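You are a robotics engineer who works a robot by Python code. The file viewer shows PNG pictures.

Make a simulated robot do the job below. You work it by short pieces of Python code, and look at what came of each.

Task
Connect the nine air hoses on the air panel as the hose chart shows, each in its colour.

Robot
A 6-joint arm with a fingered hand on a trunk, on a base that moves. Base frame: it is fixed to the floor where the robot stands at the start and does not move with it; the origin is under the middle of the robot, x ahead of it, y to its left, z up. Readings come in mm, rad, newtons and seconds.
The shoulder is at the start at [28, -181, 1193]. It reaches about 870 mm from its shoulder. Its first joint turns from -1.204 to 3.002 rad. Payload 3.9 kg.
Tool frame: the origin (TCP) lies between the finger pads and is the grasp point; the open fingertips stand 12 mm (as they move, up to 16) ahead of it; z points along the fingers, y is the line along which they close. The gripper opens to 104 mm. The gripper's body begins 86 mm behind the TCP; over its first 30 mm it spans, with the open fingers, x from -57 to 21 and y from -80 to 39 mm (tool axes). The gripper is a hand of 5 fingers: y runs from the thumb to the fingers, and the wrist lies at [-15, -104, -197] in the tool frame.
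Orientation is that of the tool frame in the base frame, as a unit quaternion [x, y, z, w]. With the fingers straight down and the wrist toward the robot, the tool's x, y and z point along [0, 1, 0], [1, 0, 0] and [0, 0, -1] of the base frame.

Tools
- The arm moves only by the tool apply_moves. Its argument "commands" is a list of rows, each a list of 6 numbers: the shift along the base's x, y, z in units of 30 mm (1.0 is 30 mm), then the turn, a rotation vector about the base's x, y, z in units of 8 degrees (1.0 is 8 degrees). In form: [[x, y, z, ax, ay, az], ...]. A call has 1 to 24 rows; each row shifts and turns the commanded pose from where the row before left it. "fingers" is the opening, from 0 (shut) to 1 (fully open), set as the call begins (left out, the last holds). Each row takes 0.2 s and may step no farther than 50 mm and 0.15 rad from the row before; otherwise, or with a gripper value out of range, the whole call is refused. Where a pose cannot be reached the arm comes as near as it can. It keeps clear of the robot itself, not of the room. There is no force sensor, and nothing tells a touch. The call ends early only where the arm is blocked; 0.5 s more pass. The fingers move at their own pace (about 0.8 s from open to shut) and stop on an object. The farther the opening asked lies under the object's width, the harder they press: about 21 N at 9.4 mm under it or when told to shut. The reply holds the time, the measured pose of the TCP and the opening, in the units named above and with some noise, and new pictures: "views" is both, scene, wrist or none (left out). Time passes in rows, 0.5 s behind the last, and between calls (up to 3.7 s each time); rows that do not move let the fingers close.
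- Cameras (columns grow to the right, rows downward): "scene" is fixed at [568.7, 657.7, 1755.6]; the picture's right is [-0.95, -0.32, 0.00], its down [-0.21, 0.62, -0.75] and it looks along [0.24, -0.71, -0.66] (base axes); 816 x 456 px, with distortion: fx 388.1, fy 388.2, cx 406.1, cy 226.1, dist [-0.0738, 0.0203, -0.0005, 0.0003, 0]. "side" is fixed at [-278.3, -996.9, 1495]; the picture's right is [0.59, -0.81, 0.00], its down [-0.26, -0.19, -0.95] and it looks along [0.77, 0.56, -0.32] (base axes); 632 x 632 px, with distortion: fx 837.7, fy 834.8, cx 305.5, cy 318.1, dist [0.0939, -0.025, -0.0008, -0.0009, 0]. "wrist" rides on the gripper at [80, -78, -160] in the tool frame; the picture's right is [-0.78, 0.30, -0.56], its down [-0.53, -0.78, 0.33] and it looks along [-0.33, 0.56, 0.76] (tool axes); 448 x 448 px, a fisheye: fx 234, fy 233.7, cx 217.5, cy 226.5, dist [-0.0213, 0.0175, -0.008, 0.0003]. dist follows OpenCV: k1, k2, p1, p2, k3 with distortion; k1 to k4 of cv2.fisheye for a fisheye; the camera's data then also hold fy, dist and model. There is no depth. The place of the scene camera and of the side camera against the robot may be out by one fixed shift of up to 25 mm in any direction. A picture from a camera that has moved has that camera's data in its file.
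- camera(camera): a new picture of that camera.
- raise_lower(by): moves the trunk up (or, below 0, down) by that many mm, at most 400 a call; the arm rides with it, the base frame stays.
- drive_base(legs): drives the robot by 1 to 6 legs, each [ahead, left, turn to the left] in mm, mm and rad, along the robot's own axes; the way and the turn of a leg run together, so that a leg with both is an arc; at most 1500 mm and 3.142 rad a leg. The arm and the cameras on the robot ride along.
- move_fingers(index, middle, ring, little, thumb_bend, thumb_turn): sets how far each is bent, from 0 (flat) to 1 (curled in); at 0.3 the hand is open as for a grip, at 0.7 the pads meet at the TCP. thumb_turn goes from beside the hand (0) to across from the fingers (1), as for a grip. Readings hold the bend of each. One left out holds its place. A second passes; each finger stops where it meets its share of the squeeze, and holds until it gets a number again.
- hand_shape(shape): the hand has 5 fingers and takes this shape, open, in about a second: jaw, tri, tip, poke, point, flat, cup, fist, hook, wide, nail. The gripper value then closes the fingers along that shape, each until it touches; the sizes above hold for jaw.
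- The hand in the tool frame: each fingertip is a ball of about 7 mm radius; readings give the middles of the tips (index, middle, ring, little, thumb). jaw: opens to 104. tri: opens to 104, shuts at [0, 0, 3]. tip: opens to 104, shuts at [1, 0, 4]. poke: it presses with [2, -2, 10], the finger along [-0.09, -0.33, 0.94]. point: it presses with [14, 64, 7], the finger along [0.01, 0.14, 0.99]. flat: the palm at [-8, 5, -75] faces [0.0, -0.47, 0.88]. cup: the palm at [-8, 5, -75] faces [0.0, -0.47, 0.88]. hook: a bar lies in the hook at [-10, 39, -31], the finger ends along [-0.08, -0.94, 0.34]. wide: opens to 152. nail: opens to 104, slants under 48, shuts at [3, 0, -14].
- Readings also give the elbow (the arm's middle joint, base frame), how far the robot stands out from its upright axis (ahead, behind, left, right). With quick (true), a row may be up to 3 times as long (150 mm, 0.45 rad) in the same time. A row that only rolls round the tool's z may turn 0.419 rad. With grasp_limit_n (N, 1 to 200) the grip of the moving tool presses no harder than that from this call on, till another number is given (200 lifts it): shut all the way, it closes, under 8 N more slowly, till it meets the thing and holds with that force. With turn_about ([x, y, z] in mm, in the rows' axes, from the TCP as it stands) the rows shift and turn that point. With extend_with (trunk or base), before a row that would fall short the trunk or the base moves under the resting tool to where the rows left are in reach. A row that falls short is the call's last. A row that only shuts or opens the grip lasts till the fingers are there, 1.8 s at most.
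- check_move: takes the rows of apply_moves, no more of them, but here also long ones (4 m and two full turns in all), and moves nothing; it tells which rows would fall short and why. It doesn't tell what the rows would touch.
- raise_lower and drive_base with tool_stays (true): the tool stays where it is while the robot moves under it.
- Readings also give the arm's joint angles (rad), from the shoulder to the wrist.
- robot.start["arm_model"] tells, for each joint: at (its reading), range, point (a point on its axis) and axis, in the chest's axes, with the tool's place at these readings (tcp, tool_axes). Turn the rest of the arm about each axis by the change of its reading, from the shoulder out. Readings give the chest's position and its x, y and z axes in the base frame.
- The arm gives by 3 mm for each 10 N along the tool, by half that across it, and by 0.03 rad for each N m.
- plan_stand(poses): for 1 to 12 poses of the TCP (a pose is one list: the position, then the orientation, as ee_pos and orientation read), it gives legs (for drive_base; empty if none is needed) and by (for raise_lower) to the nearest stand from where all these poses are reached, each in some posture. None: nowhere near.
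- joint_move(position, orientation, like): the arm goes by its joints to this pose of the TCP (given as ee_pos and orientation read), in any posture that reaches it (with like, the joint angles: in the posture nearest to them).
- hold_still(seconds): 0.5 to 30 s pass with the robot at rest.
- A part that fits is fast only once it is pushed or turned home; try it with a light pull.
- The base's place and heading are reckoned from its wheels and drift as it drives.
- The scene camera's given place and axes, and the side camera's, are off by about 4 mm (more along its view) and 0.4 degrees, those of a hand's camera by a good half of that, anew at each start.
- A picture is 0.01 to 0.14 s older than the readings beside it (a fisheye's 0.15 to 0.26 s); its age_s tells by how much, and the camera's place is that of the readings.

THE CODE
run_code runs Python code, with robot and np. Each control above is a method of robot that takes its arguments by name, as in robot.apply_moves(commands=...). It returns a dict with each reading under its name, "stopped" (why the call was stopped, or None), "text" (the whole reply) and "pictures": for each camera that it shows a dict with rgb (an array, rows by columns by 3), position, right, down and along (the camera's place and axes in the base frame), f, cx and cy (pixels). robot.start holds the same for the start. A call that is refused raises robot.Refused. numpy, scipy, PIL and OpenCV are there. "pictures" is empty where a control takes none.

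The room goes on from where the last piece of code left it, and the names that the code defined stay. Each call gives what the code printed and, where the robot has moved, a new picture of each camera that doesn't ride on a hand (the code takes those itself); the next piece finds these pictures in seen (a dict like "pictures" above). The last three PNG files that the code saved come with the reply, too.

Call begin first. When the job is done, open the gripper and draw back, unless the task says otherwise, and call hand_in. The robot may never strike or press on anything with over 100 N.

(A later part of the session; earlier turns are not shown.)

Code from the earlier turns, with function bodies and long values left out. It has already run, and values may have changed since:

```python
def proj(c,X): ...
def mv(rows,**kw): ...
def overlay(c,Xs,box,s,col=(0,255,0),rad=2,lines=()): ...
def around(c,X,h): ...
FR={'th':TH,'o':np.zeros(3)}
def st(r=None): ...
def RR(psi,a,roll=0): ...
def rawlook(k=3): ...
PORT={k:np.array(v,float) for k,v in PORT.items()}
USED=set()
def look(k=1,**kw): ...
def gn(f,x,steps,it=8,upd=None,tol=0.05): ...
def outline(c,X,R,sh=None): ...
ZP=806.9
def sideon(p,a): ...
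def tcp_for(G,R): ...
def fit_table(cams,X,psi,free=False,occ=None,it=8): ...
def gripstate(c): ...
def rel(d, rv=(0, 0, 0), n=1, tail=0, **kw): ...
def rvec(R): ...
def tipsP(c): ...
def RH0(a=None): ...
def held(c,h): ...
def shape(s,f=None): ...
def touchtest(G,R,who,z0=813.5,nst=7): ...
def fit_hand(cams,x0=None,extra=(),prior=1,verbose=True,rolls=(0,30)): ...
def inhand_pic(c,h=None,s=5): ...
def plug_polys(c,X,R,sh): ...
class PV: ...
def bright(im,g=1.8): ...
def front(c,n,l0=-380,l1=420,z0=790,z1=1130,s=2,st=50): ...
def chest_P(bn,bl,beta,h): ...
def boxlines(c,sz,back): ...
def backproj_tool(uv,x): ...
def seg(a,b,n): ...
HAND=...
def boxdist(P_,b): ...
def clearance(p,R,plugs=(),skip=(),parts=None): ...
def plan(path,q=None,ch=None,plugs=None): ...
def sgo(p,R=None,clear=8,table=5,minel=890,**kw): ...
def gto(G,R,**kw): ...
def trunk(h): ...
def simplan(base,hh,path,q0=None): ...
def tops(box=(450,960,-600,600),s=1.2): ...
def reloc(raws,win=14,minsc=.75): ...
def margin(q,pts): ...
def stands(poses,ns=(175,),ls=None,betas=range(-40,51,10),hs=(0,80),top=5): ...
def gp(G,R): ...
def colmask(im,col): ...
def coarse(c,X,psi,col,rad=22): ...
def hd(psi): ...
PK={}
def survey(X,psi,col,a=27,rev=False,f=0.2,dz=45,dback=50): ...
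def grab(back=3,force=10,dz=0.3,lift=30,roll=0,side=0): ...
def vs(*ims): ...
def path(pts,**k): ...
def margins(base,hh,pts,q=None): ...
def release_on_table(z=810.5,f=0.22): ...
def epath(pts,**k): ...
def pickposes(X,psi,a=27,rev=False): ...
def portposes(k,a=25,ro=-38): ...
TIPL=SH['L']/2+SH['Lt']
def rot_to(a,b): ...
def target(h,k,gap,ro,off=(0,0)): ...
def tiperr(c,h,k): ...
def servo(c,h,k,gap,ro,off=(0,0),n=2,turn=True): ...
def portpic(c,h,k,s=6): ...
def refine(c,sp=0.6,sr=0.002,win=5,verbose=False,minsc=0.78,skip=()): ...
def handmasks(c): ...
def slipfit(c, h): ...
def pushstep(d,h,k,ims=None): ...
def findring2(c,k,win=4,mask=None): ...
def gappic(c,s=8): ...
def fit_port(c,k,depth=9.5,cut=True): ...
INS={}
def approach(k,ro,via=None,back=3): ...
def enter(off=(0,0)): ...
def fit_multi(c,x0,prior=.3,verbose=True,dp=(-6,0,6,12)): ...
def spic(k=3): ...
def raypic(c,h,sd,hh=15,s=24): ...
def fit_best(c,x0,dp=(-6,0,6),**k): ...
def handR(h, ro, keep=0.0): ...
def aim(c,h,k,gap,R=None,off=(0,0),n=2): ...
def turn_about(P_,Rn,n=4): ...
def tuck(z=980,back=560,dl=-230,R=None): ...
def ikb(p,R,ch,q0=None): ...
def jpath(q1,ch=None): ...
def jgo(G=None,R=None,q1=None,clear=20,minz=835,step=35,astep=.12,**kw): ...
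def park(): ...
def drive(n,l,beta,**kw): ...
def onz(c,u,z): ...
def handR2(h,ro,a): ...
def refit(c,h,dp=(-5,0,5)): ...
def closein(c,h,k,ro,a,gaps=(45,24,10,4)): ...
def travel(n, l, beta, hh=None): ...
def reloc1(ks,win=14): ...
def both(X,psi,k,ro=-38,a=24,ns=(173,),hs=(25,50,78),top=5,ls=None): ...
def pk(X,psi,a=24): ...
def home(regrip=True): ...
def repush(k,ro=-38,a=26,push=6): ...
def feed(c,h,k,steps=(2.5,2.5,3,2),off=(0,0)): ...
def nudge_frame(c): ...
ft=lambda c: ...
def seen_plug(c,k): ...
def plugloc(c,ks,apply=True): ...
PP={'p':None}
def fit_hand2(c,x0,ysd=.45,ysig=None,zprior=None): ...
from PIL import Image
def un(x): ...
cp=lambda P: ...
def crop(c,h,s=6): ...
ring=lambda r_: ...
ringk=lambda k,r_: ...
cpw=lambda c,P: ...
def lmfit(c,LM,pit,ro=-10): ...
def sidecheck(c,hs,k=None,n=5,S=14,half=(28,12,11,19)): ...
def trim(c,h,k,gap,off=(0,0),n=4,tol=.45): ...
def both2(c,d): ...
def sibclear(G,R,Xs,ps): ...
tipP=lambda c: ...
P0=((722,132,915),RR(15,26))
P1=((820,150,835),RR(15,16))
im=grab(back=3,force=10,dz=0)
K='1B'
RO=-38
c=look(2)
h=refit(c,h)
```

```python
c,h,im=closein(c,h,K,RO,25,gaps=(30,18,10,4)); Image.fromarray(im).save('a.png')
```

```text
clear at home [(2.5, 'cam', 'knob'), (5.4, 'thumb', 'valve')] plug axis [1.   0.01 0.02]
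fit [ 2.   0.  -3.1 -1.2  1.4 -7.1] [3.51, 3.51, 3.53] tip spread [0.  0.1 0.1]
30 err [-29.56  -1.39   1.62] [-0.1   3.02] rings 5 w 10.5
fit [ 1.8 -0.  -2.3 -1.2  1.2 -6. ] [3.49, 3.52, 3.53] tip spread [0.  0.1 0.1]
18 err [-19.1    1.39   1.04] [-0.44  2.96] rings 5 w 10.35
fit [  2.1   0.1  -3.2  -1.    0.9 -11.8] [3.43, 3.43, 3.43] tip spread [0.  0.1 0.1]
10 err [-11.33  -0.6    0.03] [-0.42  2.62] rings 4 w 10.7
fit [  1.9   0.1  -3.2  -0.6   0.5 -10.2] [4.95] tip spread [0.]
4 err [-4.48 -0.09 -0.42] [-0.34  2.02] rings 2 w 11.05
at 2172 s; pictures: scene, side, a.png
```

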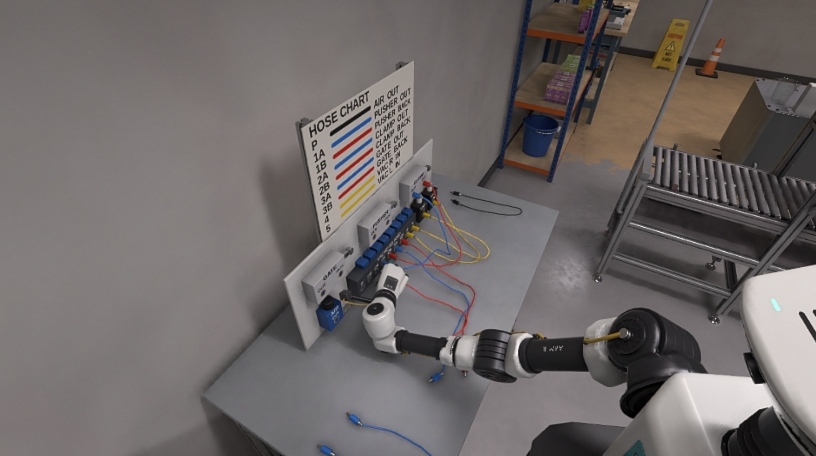

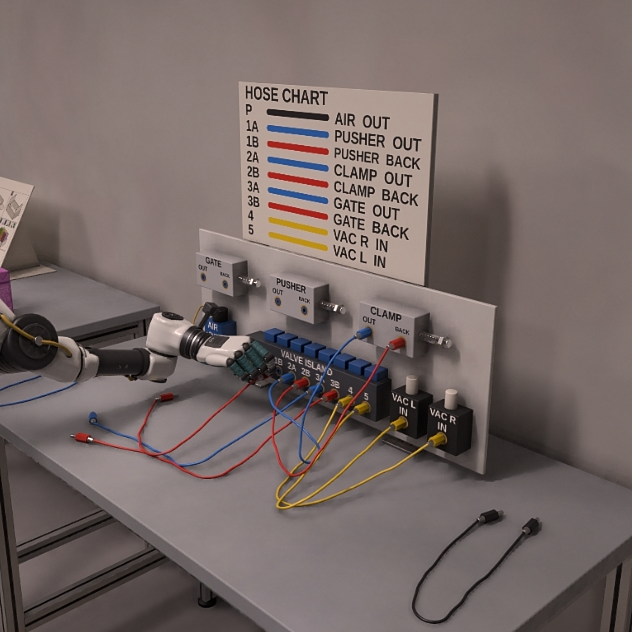

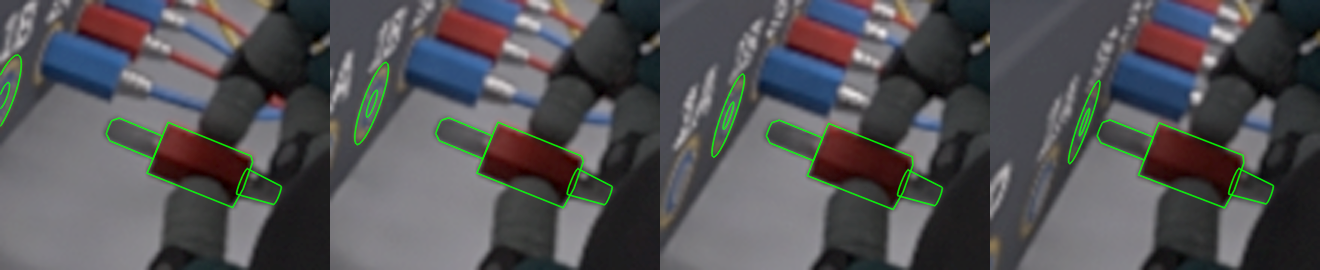

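```python
c,hs,im=feed(c,h,K,off=(0.1,0.1),steps=(2.5,2.5,2.5,1.5)); Image.fromarray(im).save('a.png')
for a_ in (25,28,31,34):
    R=RR(0,a_,RO); print(a_,clearance(*gp(PORT[K]+[13.5-TIPL-2,0,0],R),USED)[:3])
```

```text
cmd [3.7 0.1 0.4] rigid tip [-0.35 -1.06 -0.19] | seen tip [-0.53 -1.51 -0.24] ang [-1.18  1.1 ] slip [-0.2 -0.3  0.2 -0.1 -1.2  1.6] w 11.4 rings 2
cmd [2.5 0.  0. ] rigid tip [ 1.29 -1.31 -0.31] | seen tip [ 1.05 -1.62 -0.48] ang [-0.18  1.28] slip [-0.2 -0.4 -0.1  0.6 -0.5  1.5] w 11.4 rings 2
cmd [2.5 0.  0. ] rigid tip [ 3.92 -0.95  0.6 ] | seen tip [ 3.35 -0.85 -0.68] ang [-0.49  0.16] slip [-0.6  0.4 -0.2  1.  -1.6  0.4] w 10.2 rings 1
cmd [2.5 0.4 0.5] rigid tip [ 7.42 -0.9   1.89] | seen tip [6.64 0.01 0.35] ang [0.55 0.82] slip [-0.8  1.  -0.4  1.5 -0.5 -0.4] w 8.3 rings 0
cmd [1.5 0.2 0. ] rigid tip [ 8.56 -0.87  0.89] | seen tip [ 7.68 -0.45 -0.17] ang [-0.05  0.64] slip [-0.9  0.5 -0.1  1.1 -0.9  0.8] w 8.7 rings 0
in True 7.679867324774818
25 [(3.4, 'cam', 'knob'), (5.3, 'thumb', 'valve'), (6.3, 'index', 'valve')]
28 [(5.3, 'thumb', 'valve'), (6.3, 'index', 'valve'), (9.3, 'index', 'plug2A')]
31 [(5.3, 'thumb', 'valve'), (6.3, 'index', 'valve'), (9.0, 'index', 'plug2A')]
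34 [(5.3, 'thumb', 'valve'), (6.2, 'index', 'valve'), (8.7, 'index', 'plug2A')]
at 2179 s; pictures: scene, side
```

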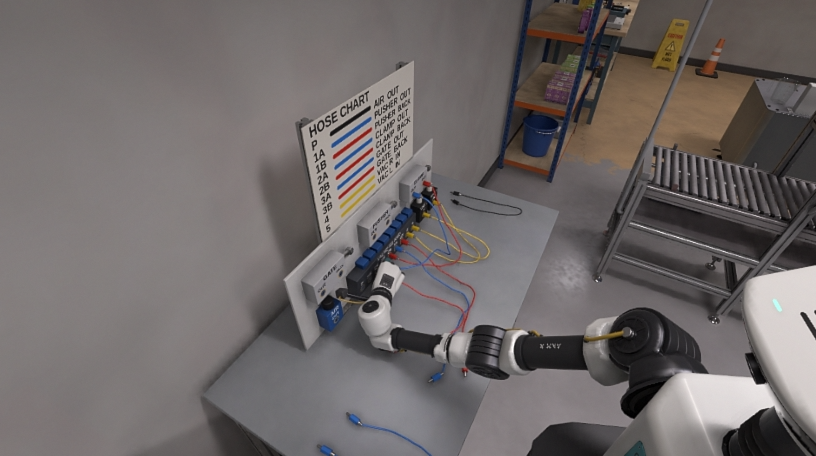

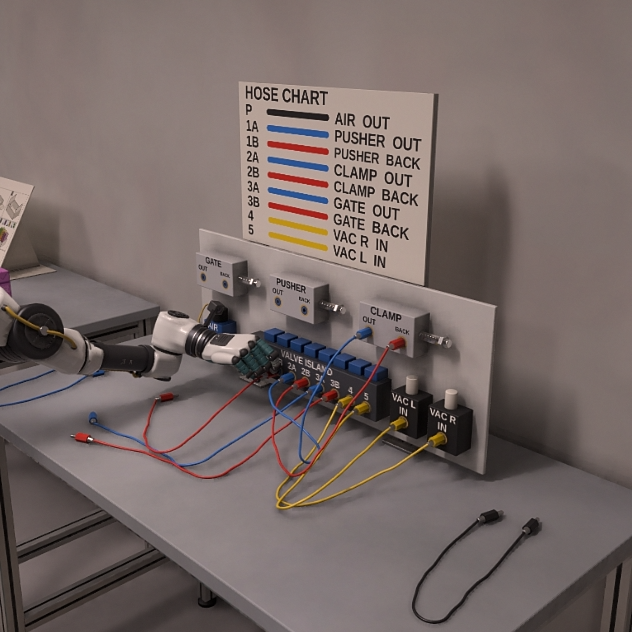

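```python
def home2(R=None):
    k=INS['k']; d=INS['d']; assert INS['in']
    rel([-1.2,0,0]); mv([[0]*6]*2,fingers=0.19); c=look(1); R=c['tR'] if R is None else R
    x,rms,(Xp,Rp,_)=fit_port(c,k,d); up=-R[:,2]*[0,1,1]; up/=np.linalg.norm(up); T=Xp+[-4.5,0,0]+.2*up; Gt=(c['tips'][0]+c['tips'][4])/2
    print(' open: depth',round(x[0],1),'g',(gripstate(c)-Xp).round(1))
    rel(T-R@Gt-c['tp'],rvec(R@c['tR'].T),n=3)
    for i in range(2):
        c=look(1); x,rms,(Xp,Rp,_)=fit_port(c,k,x[0]); e=Xp+[-4.5,0,0]+.2*up-gripstate(c); print(' regrip depth',round(x[0],1),'err',e.round(1),'rings',len(c['ob']))
        if np.abs(e[1:]).max()<1.1 and abs(e[0])<2: break
        rel(e*.9,n=2)
    INS['d']=x[0]; im=home(regrip=False); FR['o'][2]=0; return im
im=home2(RR(0,31,RO)); Image.fromarray(im).save('a.png')
```

```text
open: depth 8.7 g [-1.1 -0.1  1.4]
 regrip depth 7.6 err [ 0.1 -2.  -0.9] rings 4
 regrip depth 7.5 err [ 0.1  0.4 -0.9] rings 5
 depth 8.2 grip [-4.6 -0.6  0.4] lag 0.3 w 8.9
 depth 8.4 grip [-3.3 -0.   0.5] lag 2.3 w 8.6
 depth 9.1 grip [-2.8  0.5  0.1] lag 5.1 w 8.7
 depth 13.9 grip [-3.3  1.3  0.5] lag 3.8 w 8.7
 depth 13.8 grip [-2.6 -0.  -0.4] lag 6.3 w 8.7
 after light pull 13.7
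1B FINAL [13.22 -0.15  0.32  0.14  2.  ] 3.2 rings 4
at 2204 s; pictures: scene, side, a.png
```

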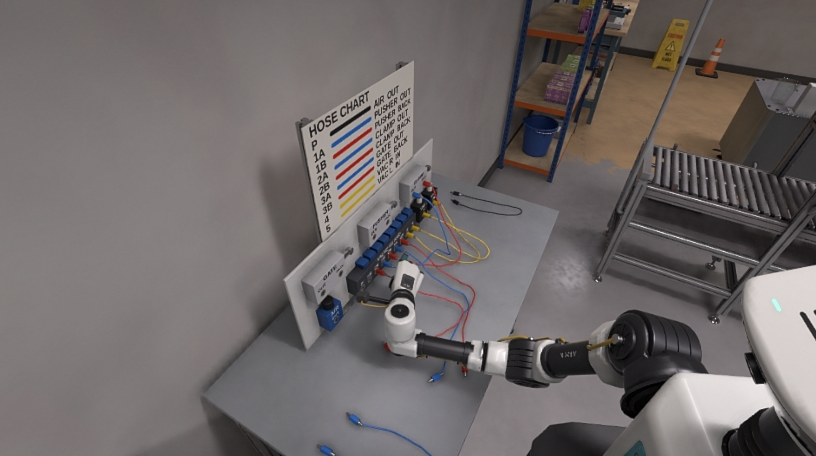

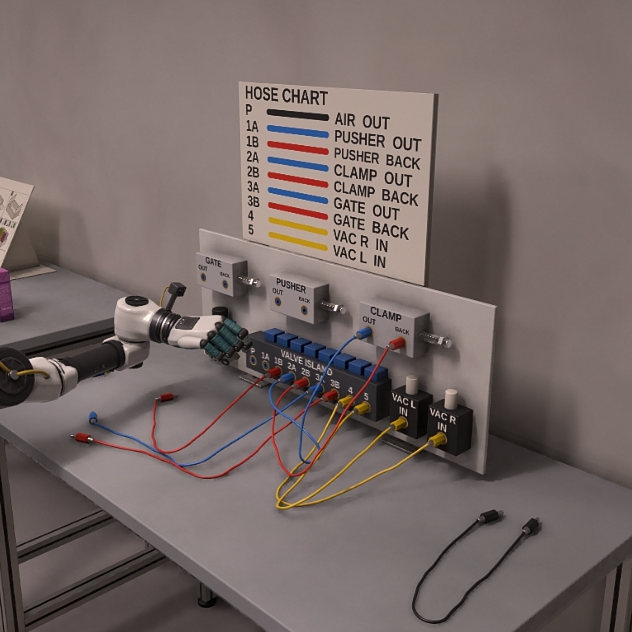

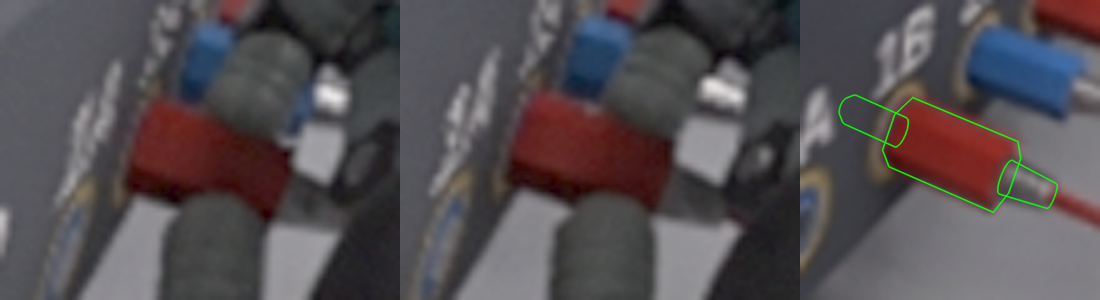

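```python
for d in ([0,0,0],[25,0,10]):
    if any(d): rel(d,n=2)
    c=look(3); print(len(c['ob']),[(k,fit_port(c,k,13.5)[0][0].round(2)) for k in ('1B','2A','2B')])
x,rms,(Xp,Rp,_)=fit_port(c,'1B',13.5)
Image.fromarray(bright(overlay(c,[],around(c,Xp,40),9),1.5)).save('a.png')
```

```text
4 [('1B', np.float64(13.35)), ('2A', np.float64(13.41)), ('2B', np.float64(13.58))]
4 [('1B', np.float64(13.27)), ('2A', np.float64(13.1)), ('2B', np.float64(13.54))]
at 2208 s; pictures: scene, side, a.png
```

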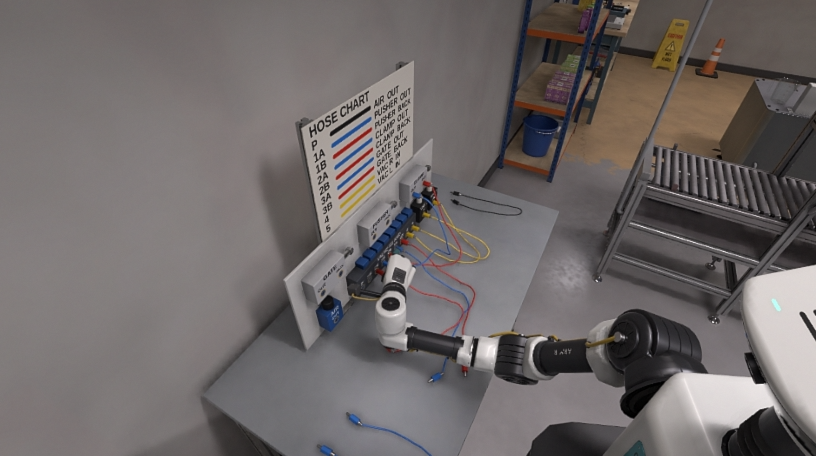

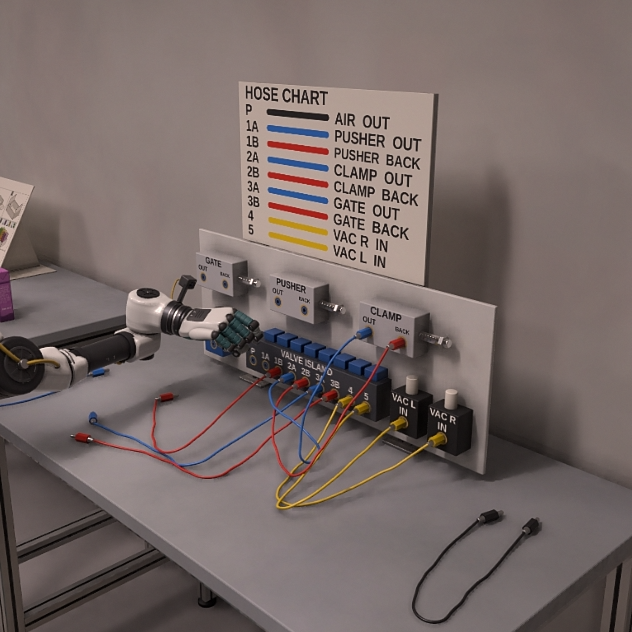

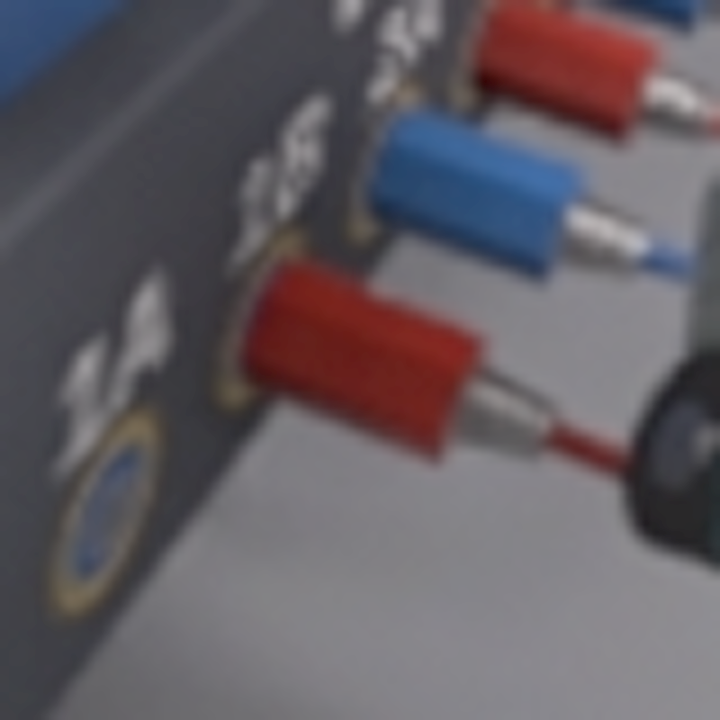

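```python
for a_ in (24,28,31,34,37):
    R=RR(0,a_); p,_=gp([700,250,ZP],R); print(a_,{nm:round(((S[:,:3]@R.T+p)[:,2]-S[:,3]).min()-800.3,1) for nm,S in HAND.items()})
for k in ('PB','PO','GB','GO','1A','P','AIR'):
    for ro in (0,-20,-38):
        print(k,ro,[(a_,clearance(*gp(PORT[k]+[13.5-TIPL-2,0,0],RR(0,a_,ro)),USED|({'PB'} if k=='PO' else {'GB'} if k=='GO' else {'1A'} if k=='P' else set()))[0]) for a_ in (20,25,30)])
Image.fromarray(tops((480,920,-100,620),1.3)).save('a.png')
```

```text
24 {'cam': np.float64(165.2), 'bar': np.float64(144.2), 'index': np.float64(-1.1), 'thumb': np.float64(-1.7), 'curled': np.float64(4.1), 'palm': np.float64(52.2)}
28 {'cam': np.float64(166.1), 'bar': np.float64(140.4), 'index': np.float64(-1.0), 'thumb': np.float64(-1.7), 'curled': np.float64(1.4), 'palm': np.float64(48.3)}
31 {'cam': np.float64(166.3), 'bar': np.float64(137.0), 'index': np.float64(-1.0), 'thumb': np.float64(-1.6), 'curled': np.float64(-0.8), 'palm': np.float64(45.2)}
34 {'cam': np.float64(166.1), 'bar': np.float64(133.4), 'index': np.float64(-0.9), 'thumb': np.float64(-1.6), 'curled': np.float64(-3.8), 'palm': np.float64(41.8)}
37 {'cam': np.float64(164.9), 'bar': np.float64(129.3), 'index': np.float64(-0.9), 'thumb': np.float64(-1.6), 'curled': np.float64(-6.8), 'palm': np.float64(38.3)}
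PB 0 [(20, (5.2, 'thumb', 'cylp')), (25, (5.3, 'thumb', 'cylp')), (30, (5.3, 'thumb', 'cylp'))]
PB -20 [(20, (5.2, 'thumb', 'cylp')), (25, (5.3, 'thumb', 'cylp')), (30, (5.3, 'thumb', 'cylp'))]
PB -38 [(20, (5.2, 'thumb', 'cylp')), (25, (5.3, 'thumb', 'cylp')), (30, (5.3, 'thumb', 'cylp'))]
PO 0 [(20, (5.2, 'thumb', 'cylp')), (25, (5.3, 'thumb', 'cylp')), (30, (5.3, 'thumb', 'cylp'))]
PO -20 [(20, (5.2, 'thumb', 'cylp')), (25, (5.3, 'thumb', 'cylp')), (30, (5.3, 'thumb', 'cylp'))]
PO -38 [(20, (5.2, 'thumb', 'cylp')), (25, (5.3, 'thumb', 'cylp')), (30, (5.3, 'thumb', 'cylp'))]
GB 0 [(20, (5.2, 'thumb', 'cylg')), (25, (5.3, 'thumb', 'cylg')), (30, (5.3, 'thumb', 'cylg'))]
GB -20 [(20, (5.2, 'thumb', 'cylg')), (25, (5.3, 'thumb', 'cylg')), (30, (5.3, 'thumb', 'cylg'))]
GB -38 [(20, (5.2, 'thumb', 'cylg')), (25, (5.3, 'thumb', 'cylg')), (30, (5.3, 'thumb', 'cylg'))]
GO 0 [(20, (5.2, 'thumb', 'cylg')), (25, (5.3, 'thumb', 'cylg')), (30, (5.3, 'thumb', 'cylg'))]
GO -20 [(20, (5.2, 'thumb', 'cylg')), (25, (5.3, 'thumb', 'cylg')), (30, (5.3, 'thumb', 'cylg'))]
GO -38 [(20, (5.2, 'thumb', 'cylg')), (25, (5.3, 'thumb', 'cylg')), (30, (5.3, 'thumb', 'cylg'))]
1A 0 [(20, (-9.7, 'cam', 'cylg')), (25, (-4.0, 'index', 'plug1B')), (30, (-5.4, 'curled', 'fer1B'))]
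1A -20 [(20, (-19.7, 'cam', 'cylg')), (25, (-9.8, 'cam', 'cylg')), (30, (0.8, 'index', 'plug1B'))]
1A -38 [(20, (-10.4, 'cam', 'knob')), (25, (1.5, 'cam', 'knob')), (30, (5.3, 'thumb', 'valve'))]
P 0 [(20, (-20.1, 'cam', 'cylg')), (25, (-9.8, 'cam', 'cylg')), (30, (-5.4, 'curled', 'fer1A'))]
P -20 [(20, (-19.7, 'cam', 'cylg')), (25, (-9.8, 'cam', 'cylg')), (30, (0.8, 'index', 'plug1A'))]
P -38 [(20, (5.2, 'thumb', 'valve')), (25, (5.3, 'thumb', 'valve')), (30, (5.3, 'thumb', 'valve'))]
AIR 0 [(20, (5.2, 'thumb', 'air')), (25, (5.3, 'thumb', 'air')), (30, (5.3, 'thumb', 'air'))]
AIR -20 [(20, (5.2, 'thumb', 'air')), (25, (5.3, 'thumb', 'air')), (30, (5.3, 'thumb', 'air'))]
AIR -38 [(20, (5.2, 'thumb', 'air')), (25, (5.3, 'thumb', 'air')), (30, (5.3, 'thumb', 'air'))]
at 2208 s; pictures: a.png
```

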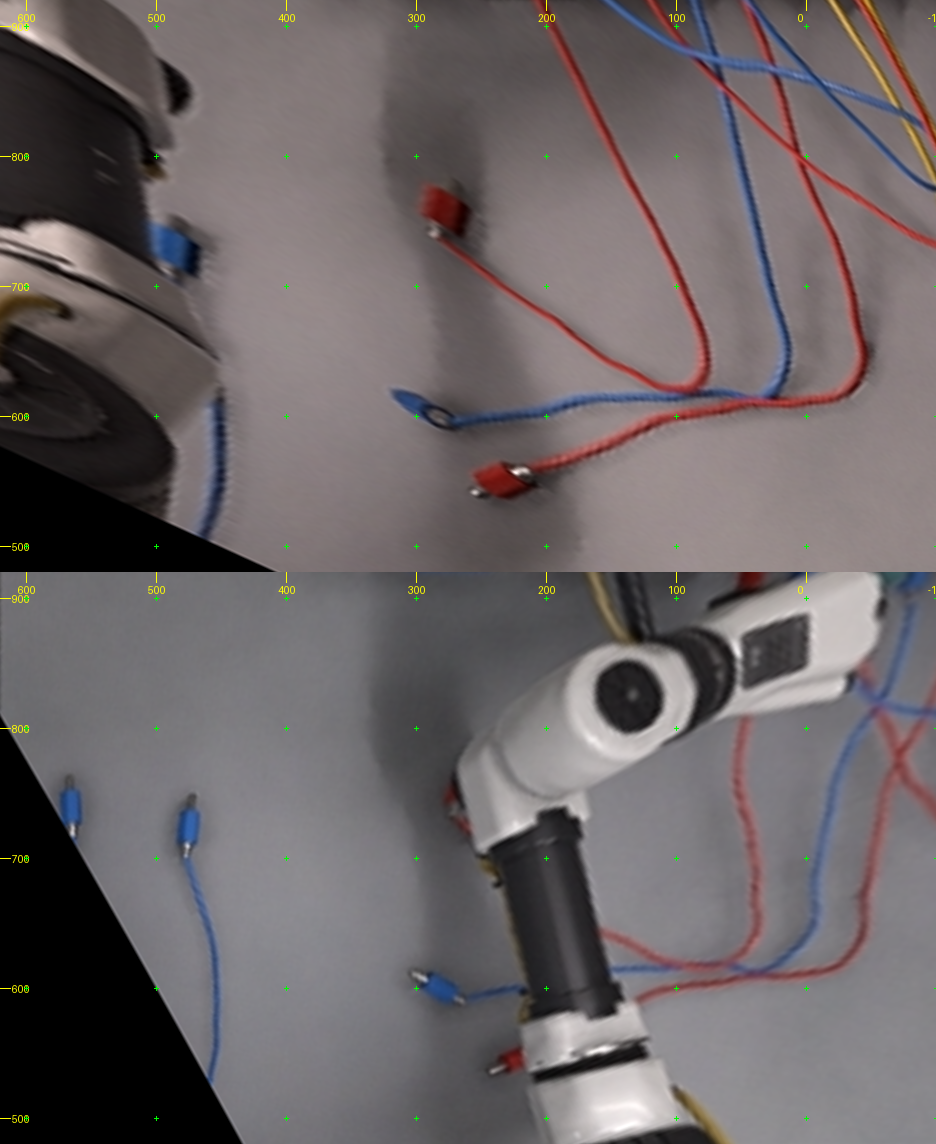

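```python
def portpts(k,ro,a=25): return [(np.r_[800,PORT[k][1],PORT[k][2]+8],RR(0,a+1,ro)),(PORT[k]+[13.5-TIPL-2,0,0],RR(0,a,ro))]
P_=[gp(G,R) for G,R in pk((755,270),-15,27)[1:]+portpts('PB',-25)]
print(stands(P_,ns=(130,170),ls=np.arange(400,621,30),betas=range(0,26,5),hs=(40,78),top=6))
print(stands(P_[2:],ns=(170,),ls=np.arange(300,621,30),betas=range(0,26,5),hs=(40,78),top=3))
print(stands(P_[:2],ns=(130,170,),ls=np.arange(400,701,30),betas=range(0,26,5),hs=(40,78),top=3))
```

```text
[(np.float64(1.17), 130, 490, 25, 78, [0.7, 0.6, 0.7, -0.7, -1.2, 1.9]), (np.float64(1.14), 170, 550, 20, 78, [0.7, 0.7, 0.8, -0.6, -1.2, 1.8]), (np.float64(1.1), 130, 520, 25, 78, [0.7, 0.7, 0.7, -0.6, -1.1, 1.9]), (np.float64(1.08), 130, 520, 20, 40, [0.9, 0.6, 0.7, -0.7, -1.2, 1.8]), (np.float64(1.07), 170, 610, 15, 40, [0.9, 0.6, 0.6, -0.7, -1.0, 1.7]), (np.float64(1.0), 170, 580, 15, 78, [0.8, 0.6, 0.6, -0.7, -1.0, 1.8])]
[(np.float64(2.06), 170, 450, 15, 40, [0.8, 0.4, 1.0, -0.8, -1.4, 1.7]), (np.float64(2.05), 170, 480, 15, 40, [0.8, 0.5, 1.0, -0.7, -1.3, 1.7]), (np.float64(2.0), 170, 450, 20, 78, [0.6, 0.5, 1.0, -0.7, -1.4, 1.8])]
[(np.float64(2.13), 170, 700, 15, 78, [0.3, 0.4, 1.1, -0.4, -1.3, 2.2]), (np.float64(2.03), 130, 700, 20, 78, [0.4, 0.5, 1.0, -0.3, -1.3, 2.3]), (np.float64(2.02), 130, 670, 20, 78, [0.4, 0.4, 1.0, -0.4, -1.3, 2.3])]
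at 2208 s; pictures: none, as the robot has not moved
```

```python
gto((770,150,950),RR(5,25,0),fingers=0.2); trunk(78); drive(168,550,20); st()
gto((725,270,905),RR(-5,27)); reloc([rawlook(1)])
TILT=27.; im=survey((755,270),-15,'red',a=27); Image.fromarray(im).save('a.png')
```

```text
base [174.6 545.4  20.1]
tcp [763.35 204.9  937.5 ] w 21.7 q [ 0.17  0.58  1.76 -0.17 -1.72  1.94] elbow [ 380.09  238.14 1002.  ] trunk -375.0
reloc [-0.33 -1.16] 0.05 [5] maxres 0.07
reloc [ 0.01 -0.01] 0.0 [5] maxres 0.11
plug [751.92 269.58 806.9 ] -14.5 score 0.98 rms [5.1] | free [752.06 269.26 806.23] -14.1 [ 1.18 -2.76] rings 2
at 2216 s; pictures: scene, side, a.png
```

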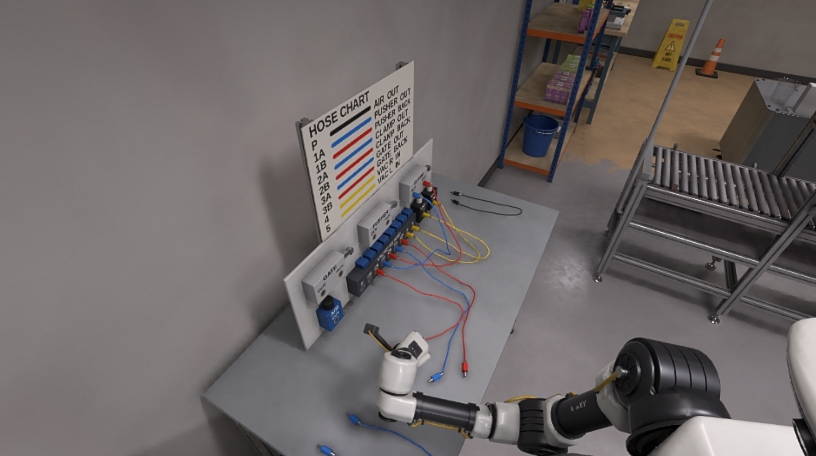

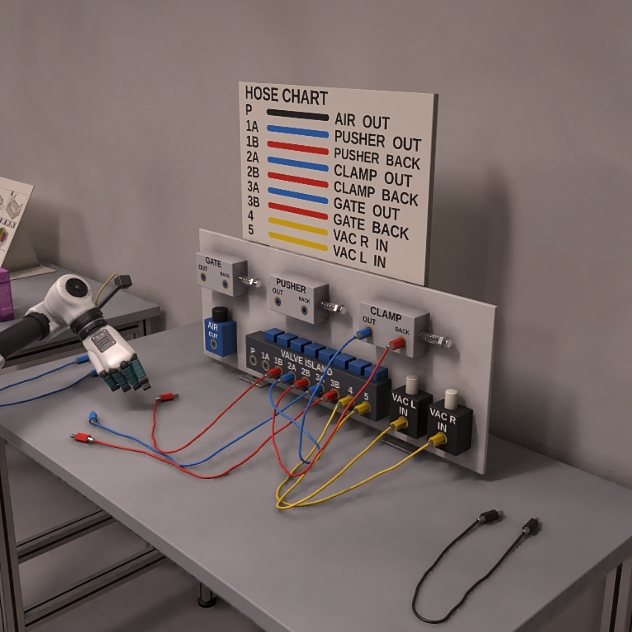

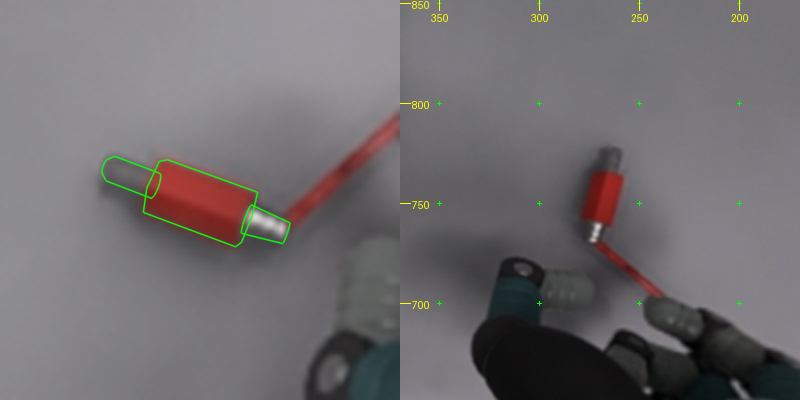

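```python
im=grab(back=5,force=10,dz=0); h=refit(PK['c2'],dict(x=[5,0,-2,0,0,0])); h0=h; K='PB'; RO=-25
pts=[((745,240,900),RR(-5,27,0)),((745,150,1000),RR(0,30,-10)),((770,60,1040),RR(0,30,-20)),((805,25,1022),RR(0,27,RO))]
print(plan([gp(G,R) for G,R in pts])); assert path(pts,step=14)
reloc([rawlook(1)]); c=look(2); h=refit(c,h); print(*tiperr(c,h,K),c['width'],len(c['ob']))
Image.fromarray(np.hstack([crop(PK['c2'],h0),crop(c,h)])).save('a.png')
```

```text
tips before [[ -7.35 -18.35   2.03]
 [ -7.58  18.55   1.96]] after [ -7.19 -12.1    0.67  -8.54  13.9    2.26] w 11.7
width 10.2
fit [ 7.7  0.1 -3.   1.2 -3.4 -5.7] [3.1, 3.1, 3.14] tip spread [0.  0.1 3.8]
{'q': array([ 0.21,  0.85,  0.  ,  1.38, -0.32, -1.42,  1.89]), 'elbow': 963, 'clear': (81.1, 'thumb', 'cylp'), 'table': 49.8, 'q2': 0.25}
too few rings [[('PO', array([ 65.24, 282.06])), ('PB', array([118.75, 228.46]))]]
fit [ 7.7 -0.  -2.6 -4.4 -3.5 -8.8] [5.55, 5.59, 7.42] tip spread [0.  0.2 4.9]
[-57.19  -1.09   1.77] [-5.3  -1.28] 11.5 3
at 2233 s; pictures: scene, side, a.png
```

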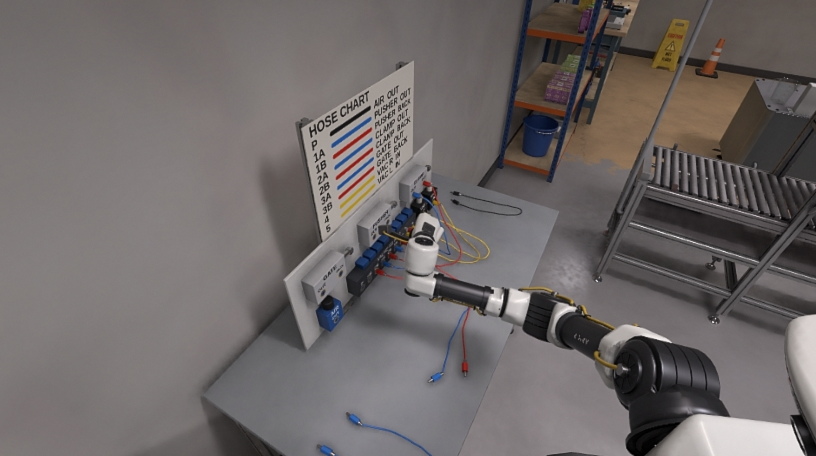

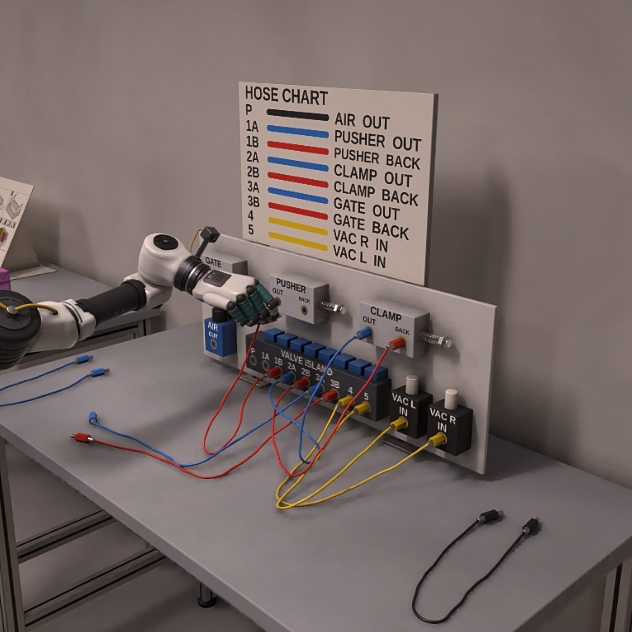

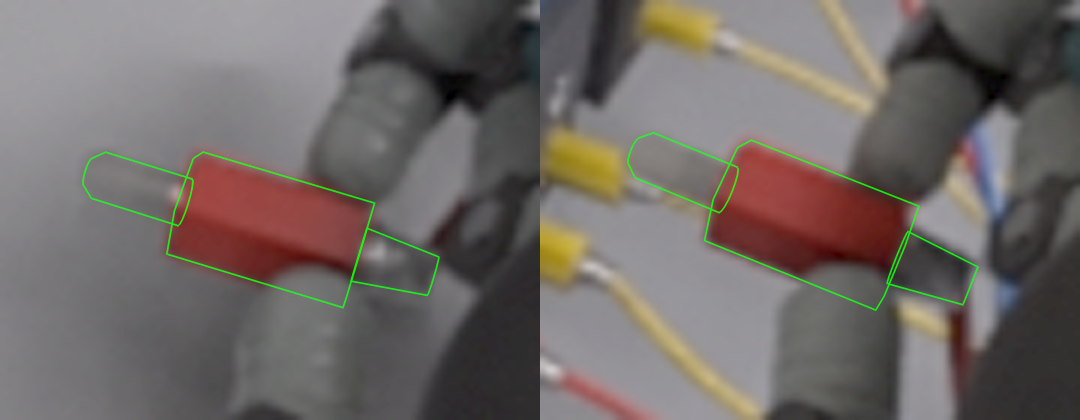

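```python
def cands_for(c,h,ps):
    out=[]
    for p_ in ps:
        PP['p']=(p_,.3); x=h['x'].copy(); x[3]+=.44*(p_-x[4]); x[4]=p_; hh=fit_hand2(c,x); out.append(hh); print(hh['x'].round(1),hh['rms'],*tiperr(c,hh,K))
    PP['p']=None; return out
def sidec(c,hs,n=4,S=12,half=(20,20,16,16)):
    cs=spic(n); cs['cx']+=.3; u=proj(cs,[held(c,hs[0])[0]])[0].round().astype(int); box=(u[0]-half[0],u[1]-half[2],u[0]+half[1],u[1]+half[3])
    ims=[bright(overlay(cs,[],box,S),2.0)]+[bright(overlay(cs,[],box,S,lines=outline(cs,*held(c,hh))),2.0) for hh in hs]
    return np.hstack(ims) if len(ims)<4 else np.vstack([np.hstack(ims[:2]),np.hstack(ims[2:4])])
aim(c,h,K,28,RR(0,27,-36),n=4); c=look(3); nudge_frame(c); h=refit(c,h); cd=cands_for(c,h,(-4,3,10))
Image.fromarray(sidec(c,cd)).save('a.png'); Image.fromarray(portpic(c,h,K,6)).save('b.png')
```

```text
fit [ 7.8  0.1 -2.7  4.   4.  -6.2] [6.99, 7.0, 7.02] tip spread [0.  0.2 1.6]
[ 7.1 -0.  -3.1  0.1 -4.  -5.3] 7.07 [-28.37  -1.03  -1.42] [-2.46 -3.1 ]
[ 7.8  0.  -2.9  3.7  3.  -5.7] 7.08 [-27.73   2.24   0.27] [4.57 0.42]
[ 8.1  0.  -2.8  6.8 10.  -6.4] 7.28 [-27.9    5.22   2.07] [11.14  4.28]
at 2237 s; pictures: scene, side, a.png, b.png
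```

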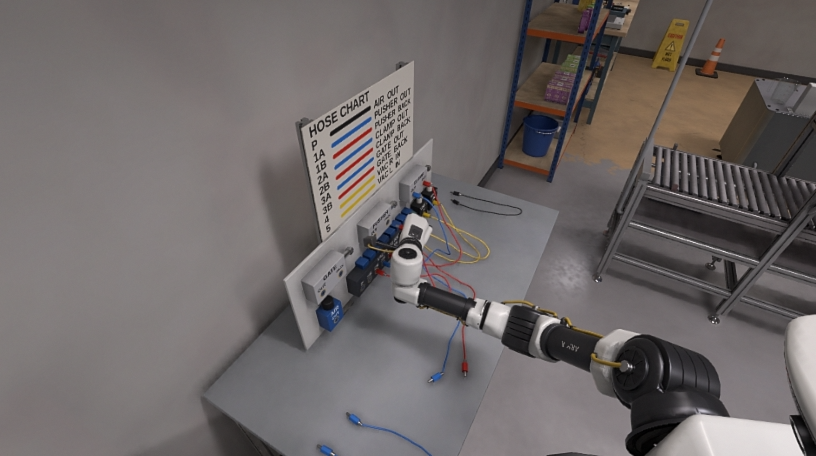

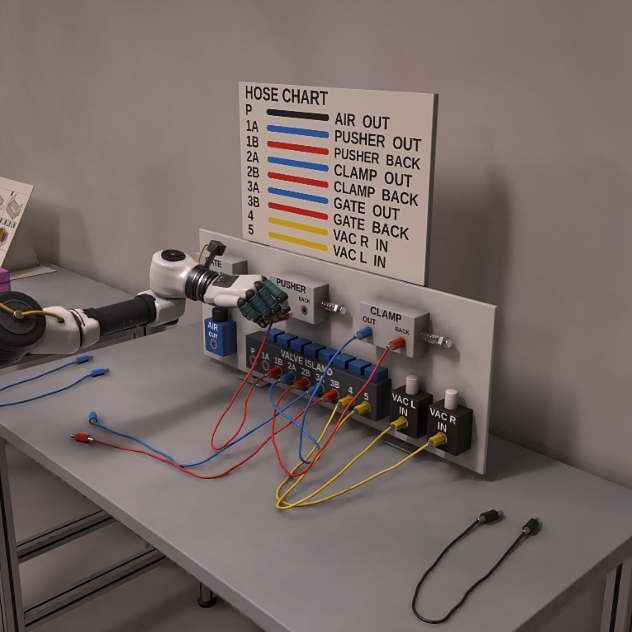

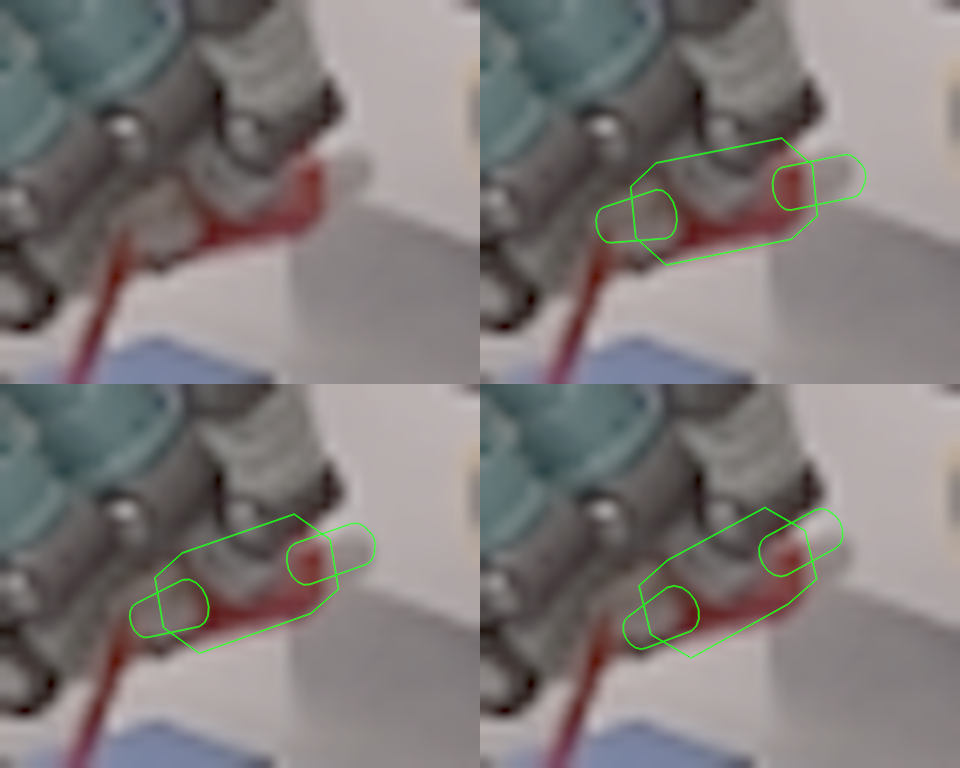

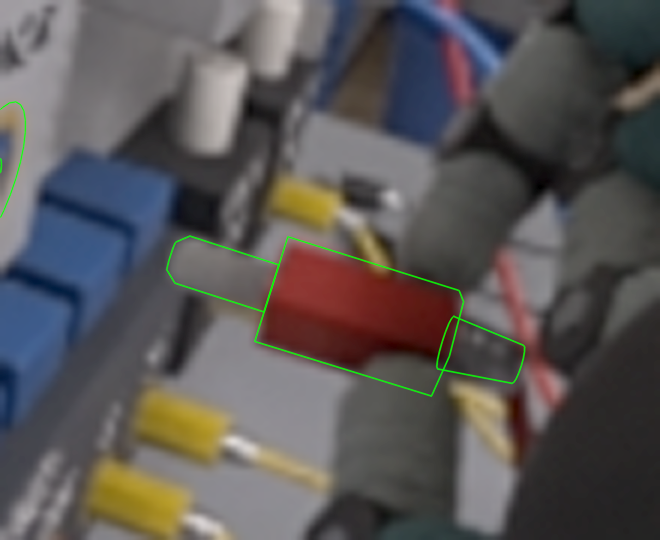

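```python
PP['p']=(-3.3,1.0); h=cd[0]; RO=-36
c,h,im=closein(c,h,K,RO,30,gaps=(18,10,5)); 
Image.fromarray(im).save('b.png'); Image.fromarray(sidecheck(c,[h],n=4,S=16,half=(24,10,10,14))).save('a.png')
```

```text
clear at home [(11.1, 'thumb', 'cylp'), (12.2, 'index', 'cylp')] plug axis [ 1.   -0.01 -0.01]
fit [ 7.3  0.1 -3.1  0.1 -3.3 -5. ] [7.58, 7.58, 7.59] tip spread [0.  0.1 0.1]
18 err [-18.93  -0.44   1.45] [-0.17 -0.38] rings 2 w 10.35
fit [ 7.3  0.1 -2.8 -1.3 -3.3 -5.5] [7.55, 7.56, 7.56] tip spread [0.  0.1 0.1]
10 err [-8.55  1.51  1.27] [-1.36  0.45] rings 2 w 10.2
fit [ 7.2  0.  -3.  -1.  -3.3 -5.4] [7.84] tip spread [0.]
5 err [-6.09 -1.01 -0.36] [-1.13  0.26] rings 2 w 10.2
at 2244 s; pictures: scene, side, b.png, a.png
```

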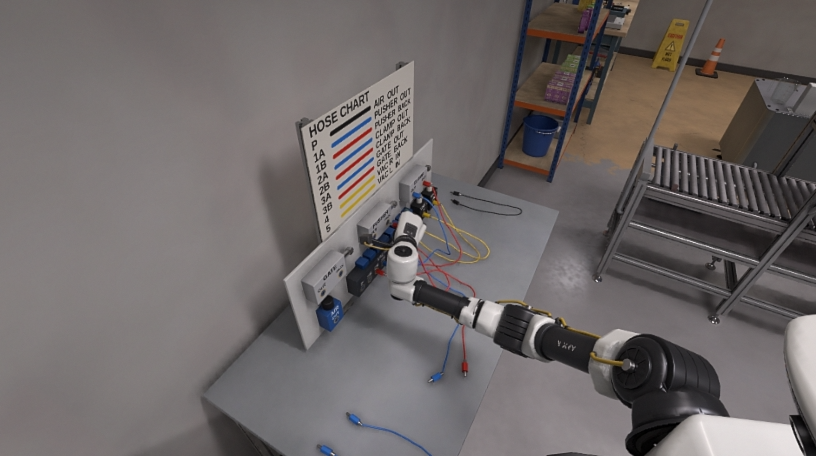

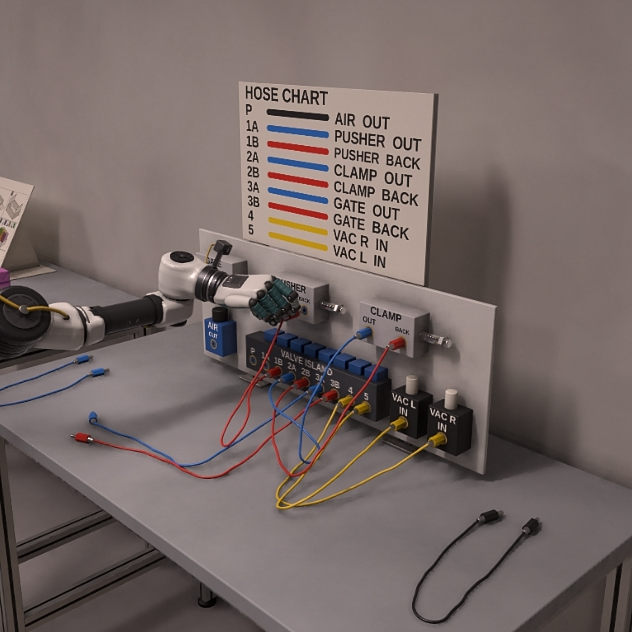

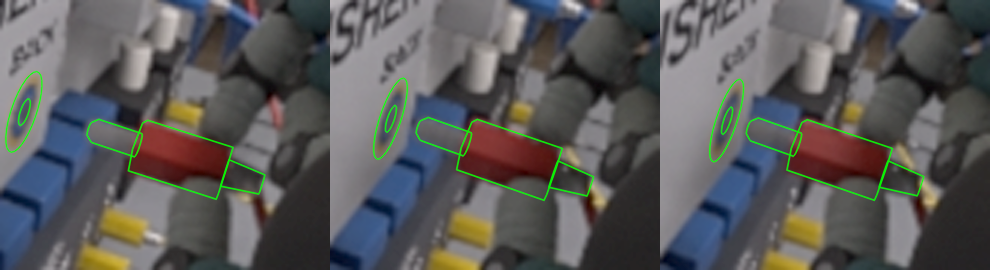

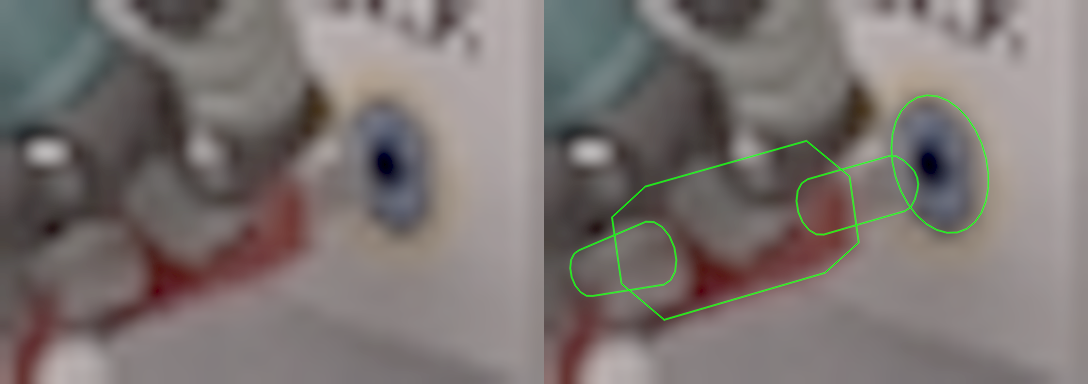

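```python
c,hs,im=feed(c,h,K,off=(0.3,0.2)); Image.fromarray(im).save('a.png')
```

```text
cmd [5.3 1.  0.4] rigid tip [0.21 0.85 0.63] | seen tip [0.05 0.91 0.07] ang [-0.8  -0.37] slip [-0.2  0.1 -0.2  0.7 -0.4  1. ] w 10.2 rings 2
cmd [2.5 0.  0. ] rigid tip [2.22 0.59 0.16] | seen tip [ 1.53 -0.6  -0.11] ang [-4.22  0.89] slip [-0.6  0.4 -0.3 -2.7 -1.4  2.6] w 10.3 rings 2
cmd [2.5 0.  0. ] rigid tip [4.   0.88 0.61] | seen tip [2.88 0.97 0.68] ang [-0.62  1.53] slip [-1.1  0.2 -0.4 -0.3  1.2  4.6] w 9.0 rings 1
cmd [ 3.  -0.7  0.1] rigid tip [ 7.46 -1.   -0.61] | seen tip [ 5.39 -0.93 -0.61] ang [-0.94  1.4 ] slip [-2.1  0.3 -0.3 -0.5  0.9  4.3] w 8.9 rings 1
cmd [2.  0.4 0.8] rigid tip [ 8.07 -0.59 -0.23] | seen tip [ 6.04 -0.79 -0.44] ang [-1.52  0.93] slip [-2.   0.2 -0.3 -0.6  0.2  4.6] w 8.6 rings 1
in True 6.039747798911321
at 2251 s; pictures: scene, side
```

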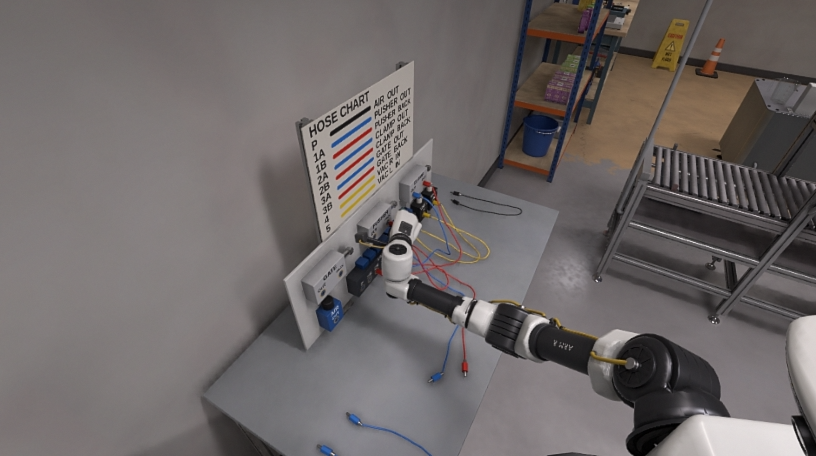

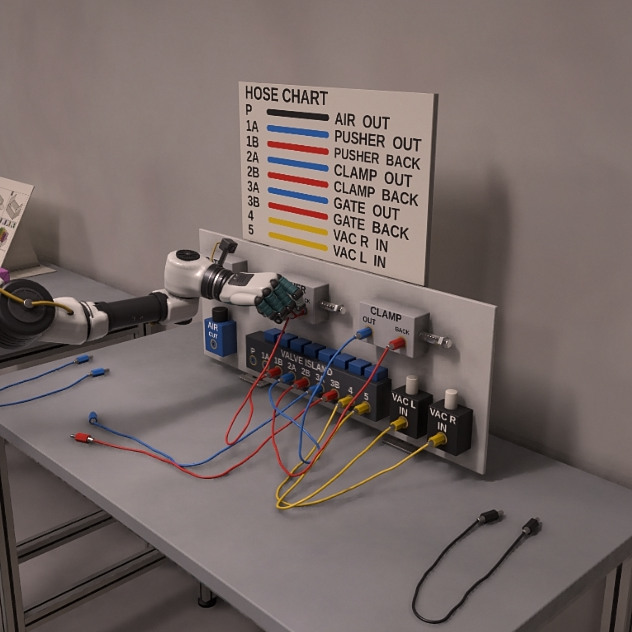

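```python
c,hs=pushstep([2.5,.3,.2],h,K); INS['d']=tiperr(c,hs,K)[0][0]; PP['p']=None
if INS['d']>6.5:
    im=home2(RR(0,29,RO)); Image.fromarray(im).save('a.png')
else: Image.fromarray(portpic(c,hs,K,6)).save('a.png')
```

```text
cmd [2.5 0.3 0.2] rigid tip [9.66 0.39 1.17] | seen tip [ 6.59 -0.87 -0.16] ang [-3.92 -1.36] slip [-3.   0.3 -0.3 -1.2 -2.9  4.2] w 8.6 rings 1
 open: depth 7.5 g [-5.5  2.5  4.3]
 regrip depth 7.6 err [ 0.8  0.3 -1.4] rings 1
 regrip depth 7.6 err [-0.2  0.4 -0. ] rings 1
 depth 7.4 grip [-2.8 -0.1  0.4] lag 2.5 w 9.9
 depth 7.4 grip [-2.1 -0.1  0.1] lag 4.6 w 10.7
 depth 7.1 grip [-1.9  0.7  0.8] lag 5.7 w 10.7
 depth 7.8 grip [-0.7  1.1  1.1] lag 7.3 w 11.2
 depth 7.4 grip [0.7 0.  0.2] lag 8.0 w 11.3
 depth 8.7 grip [ 3.2 -0.2  1.9] lag 7.4 w 11.3
NOT HOME
at 2267 s; pictures: scene, side, a.png
```

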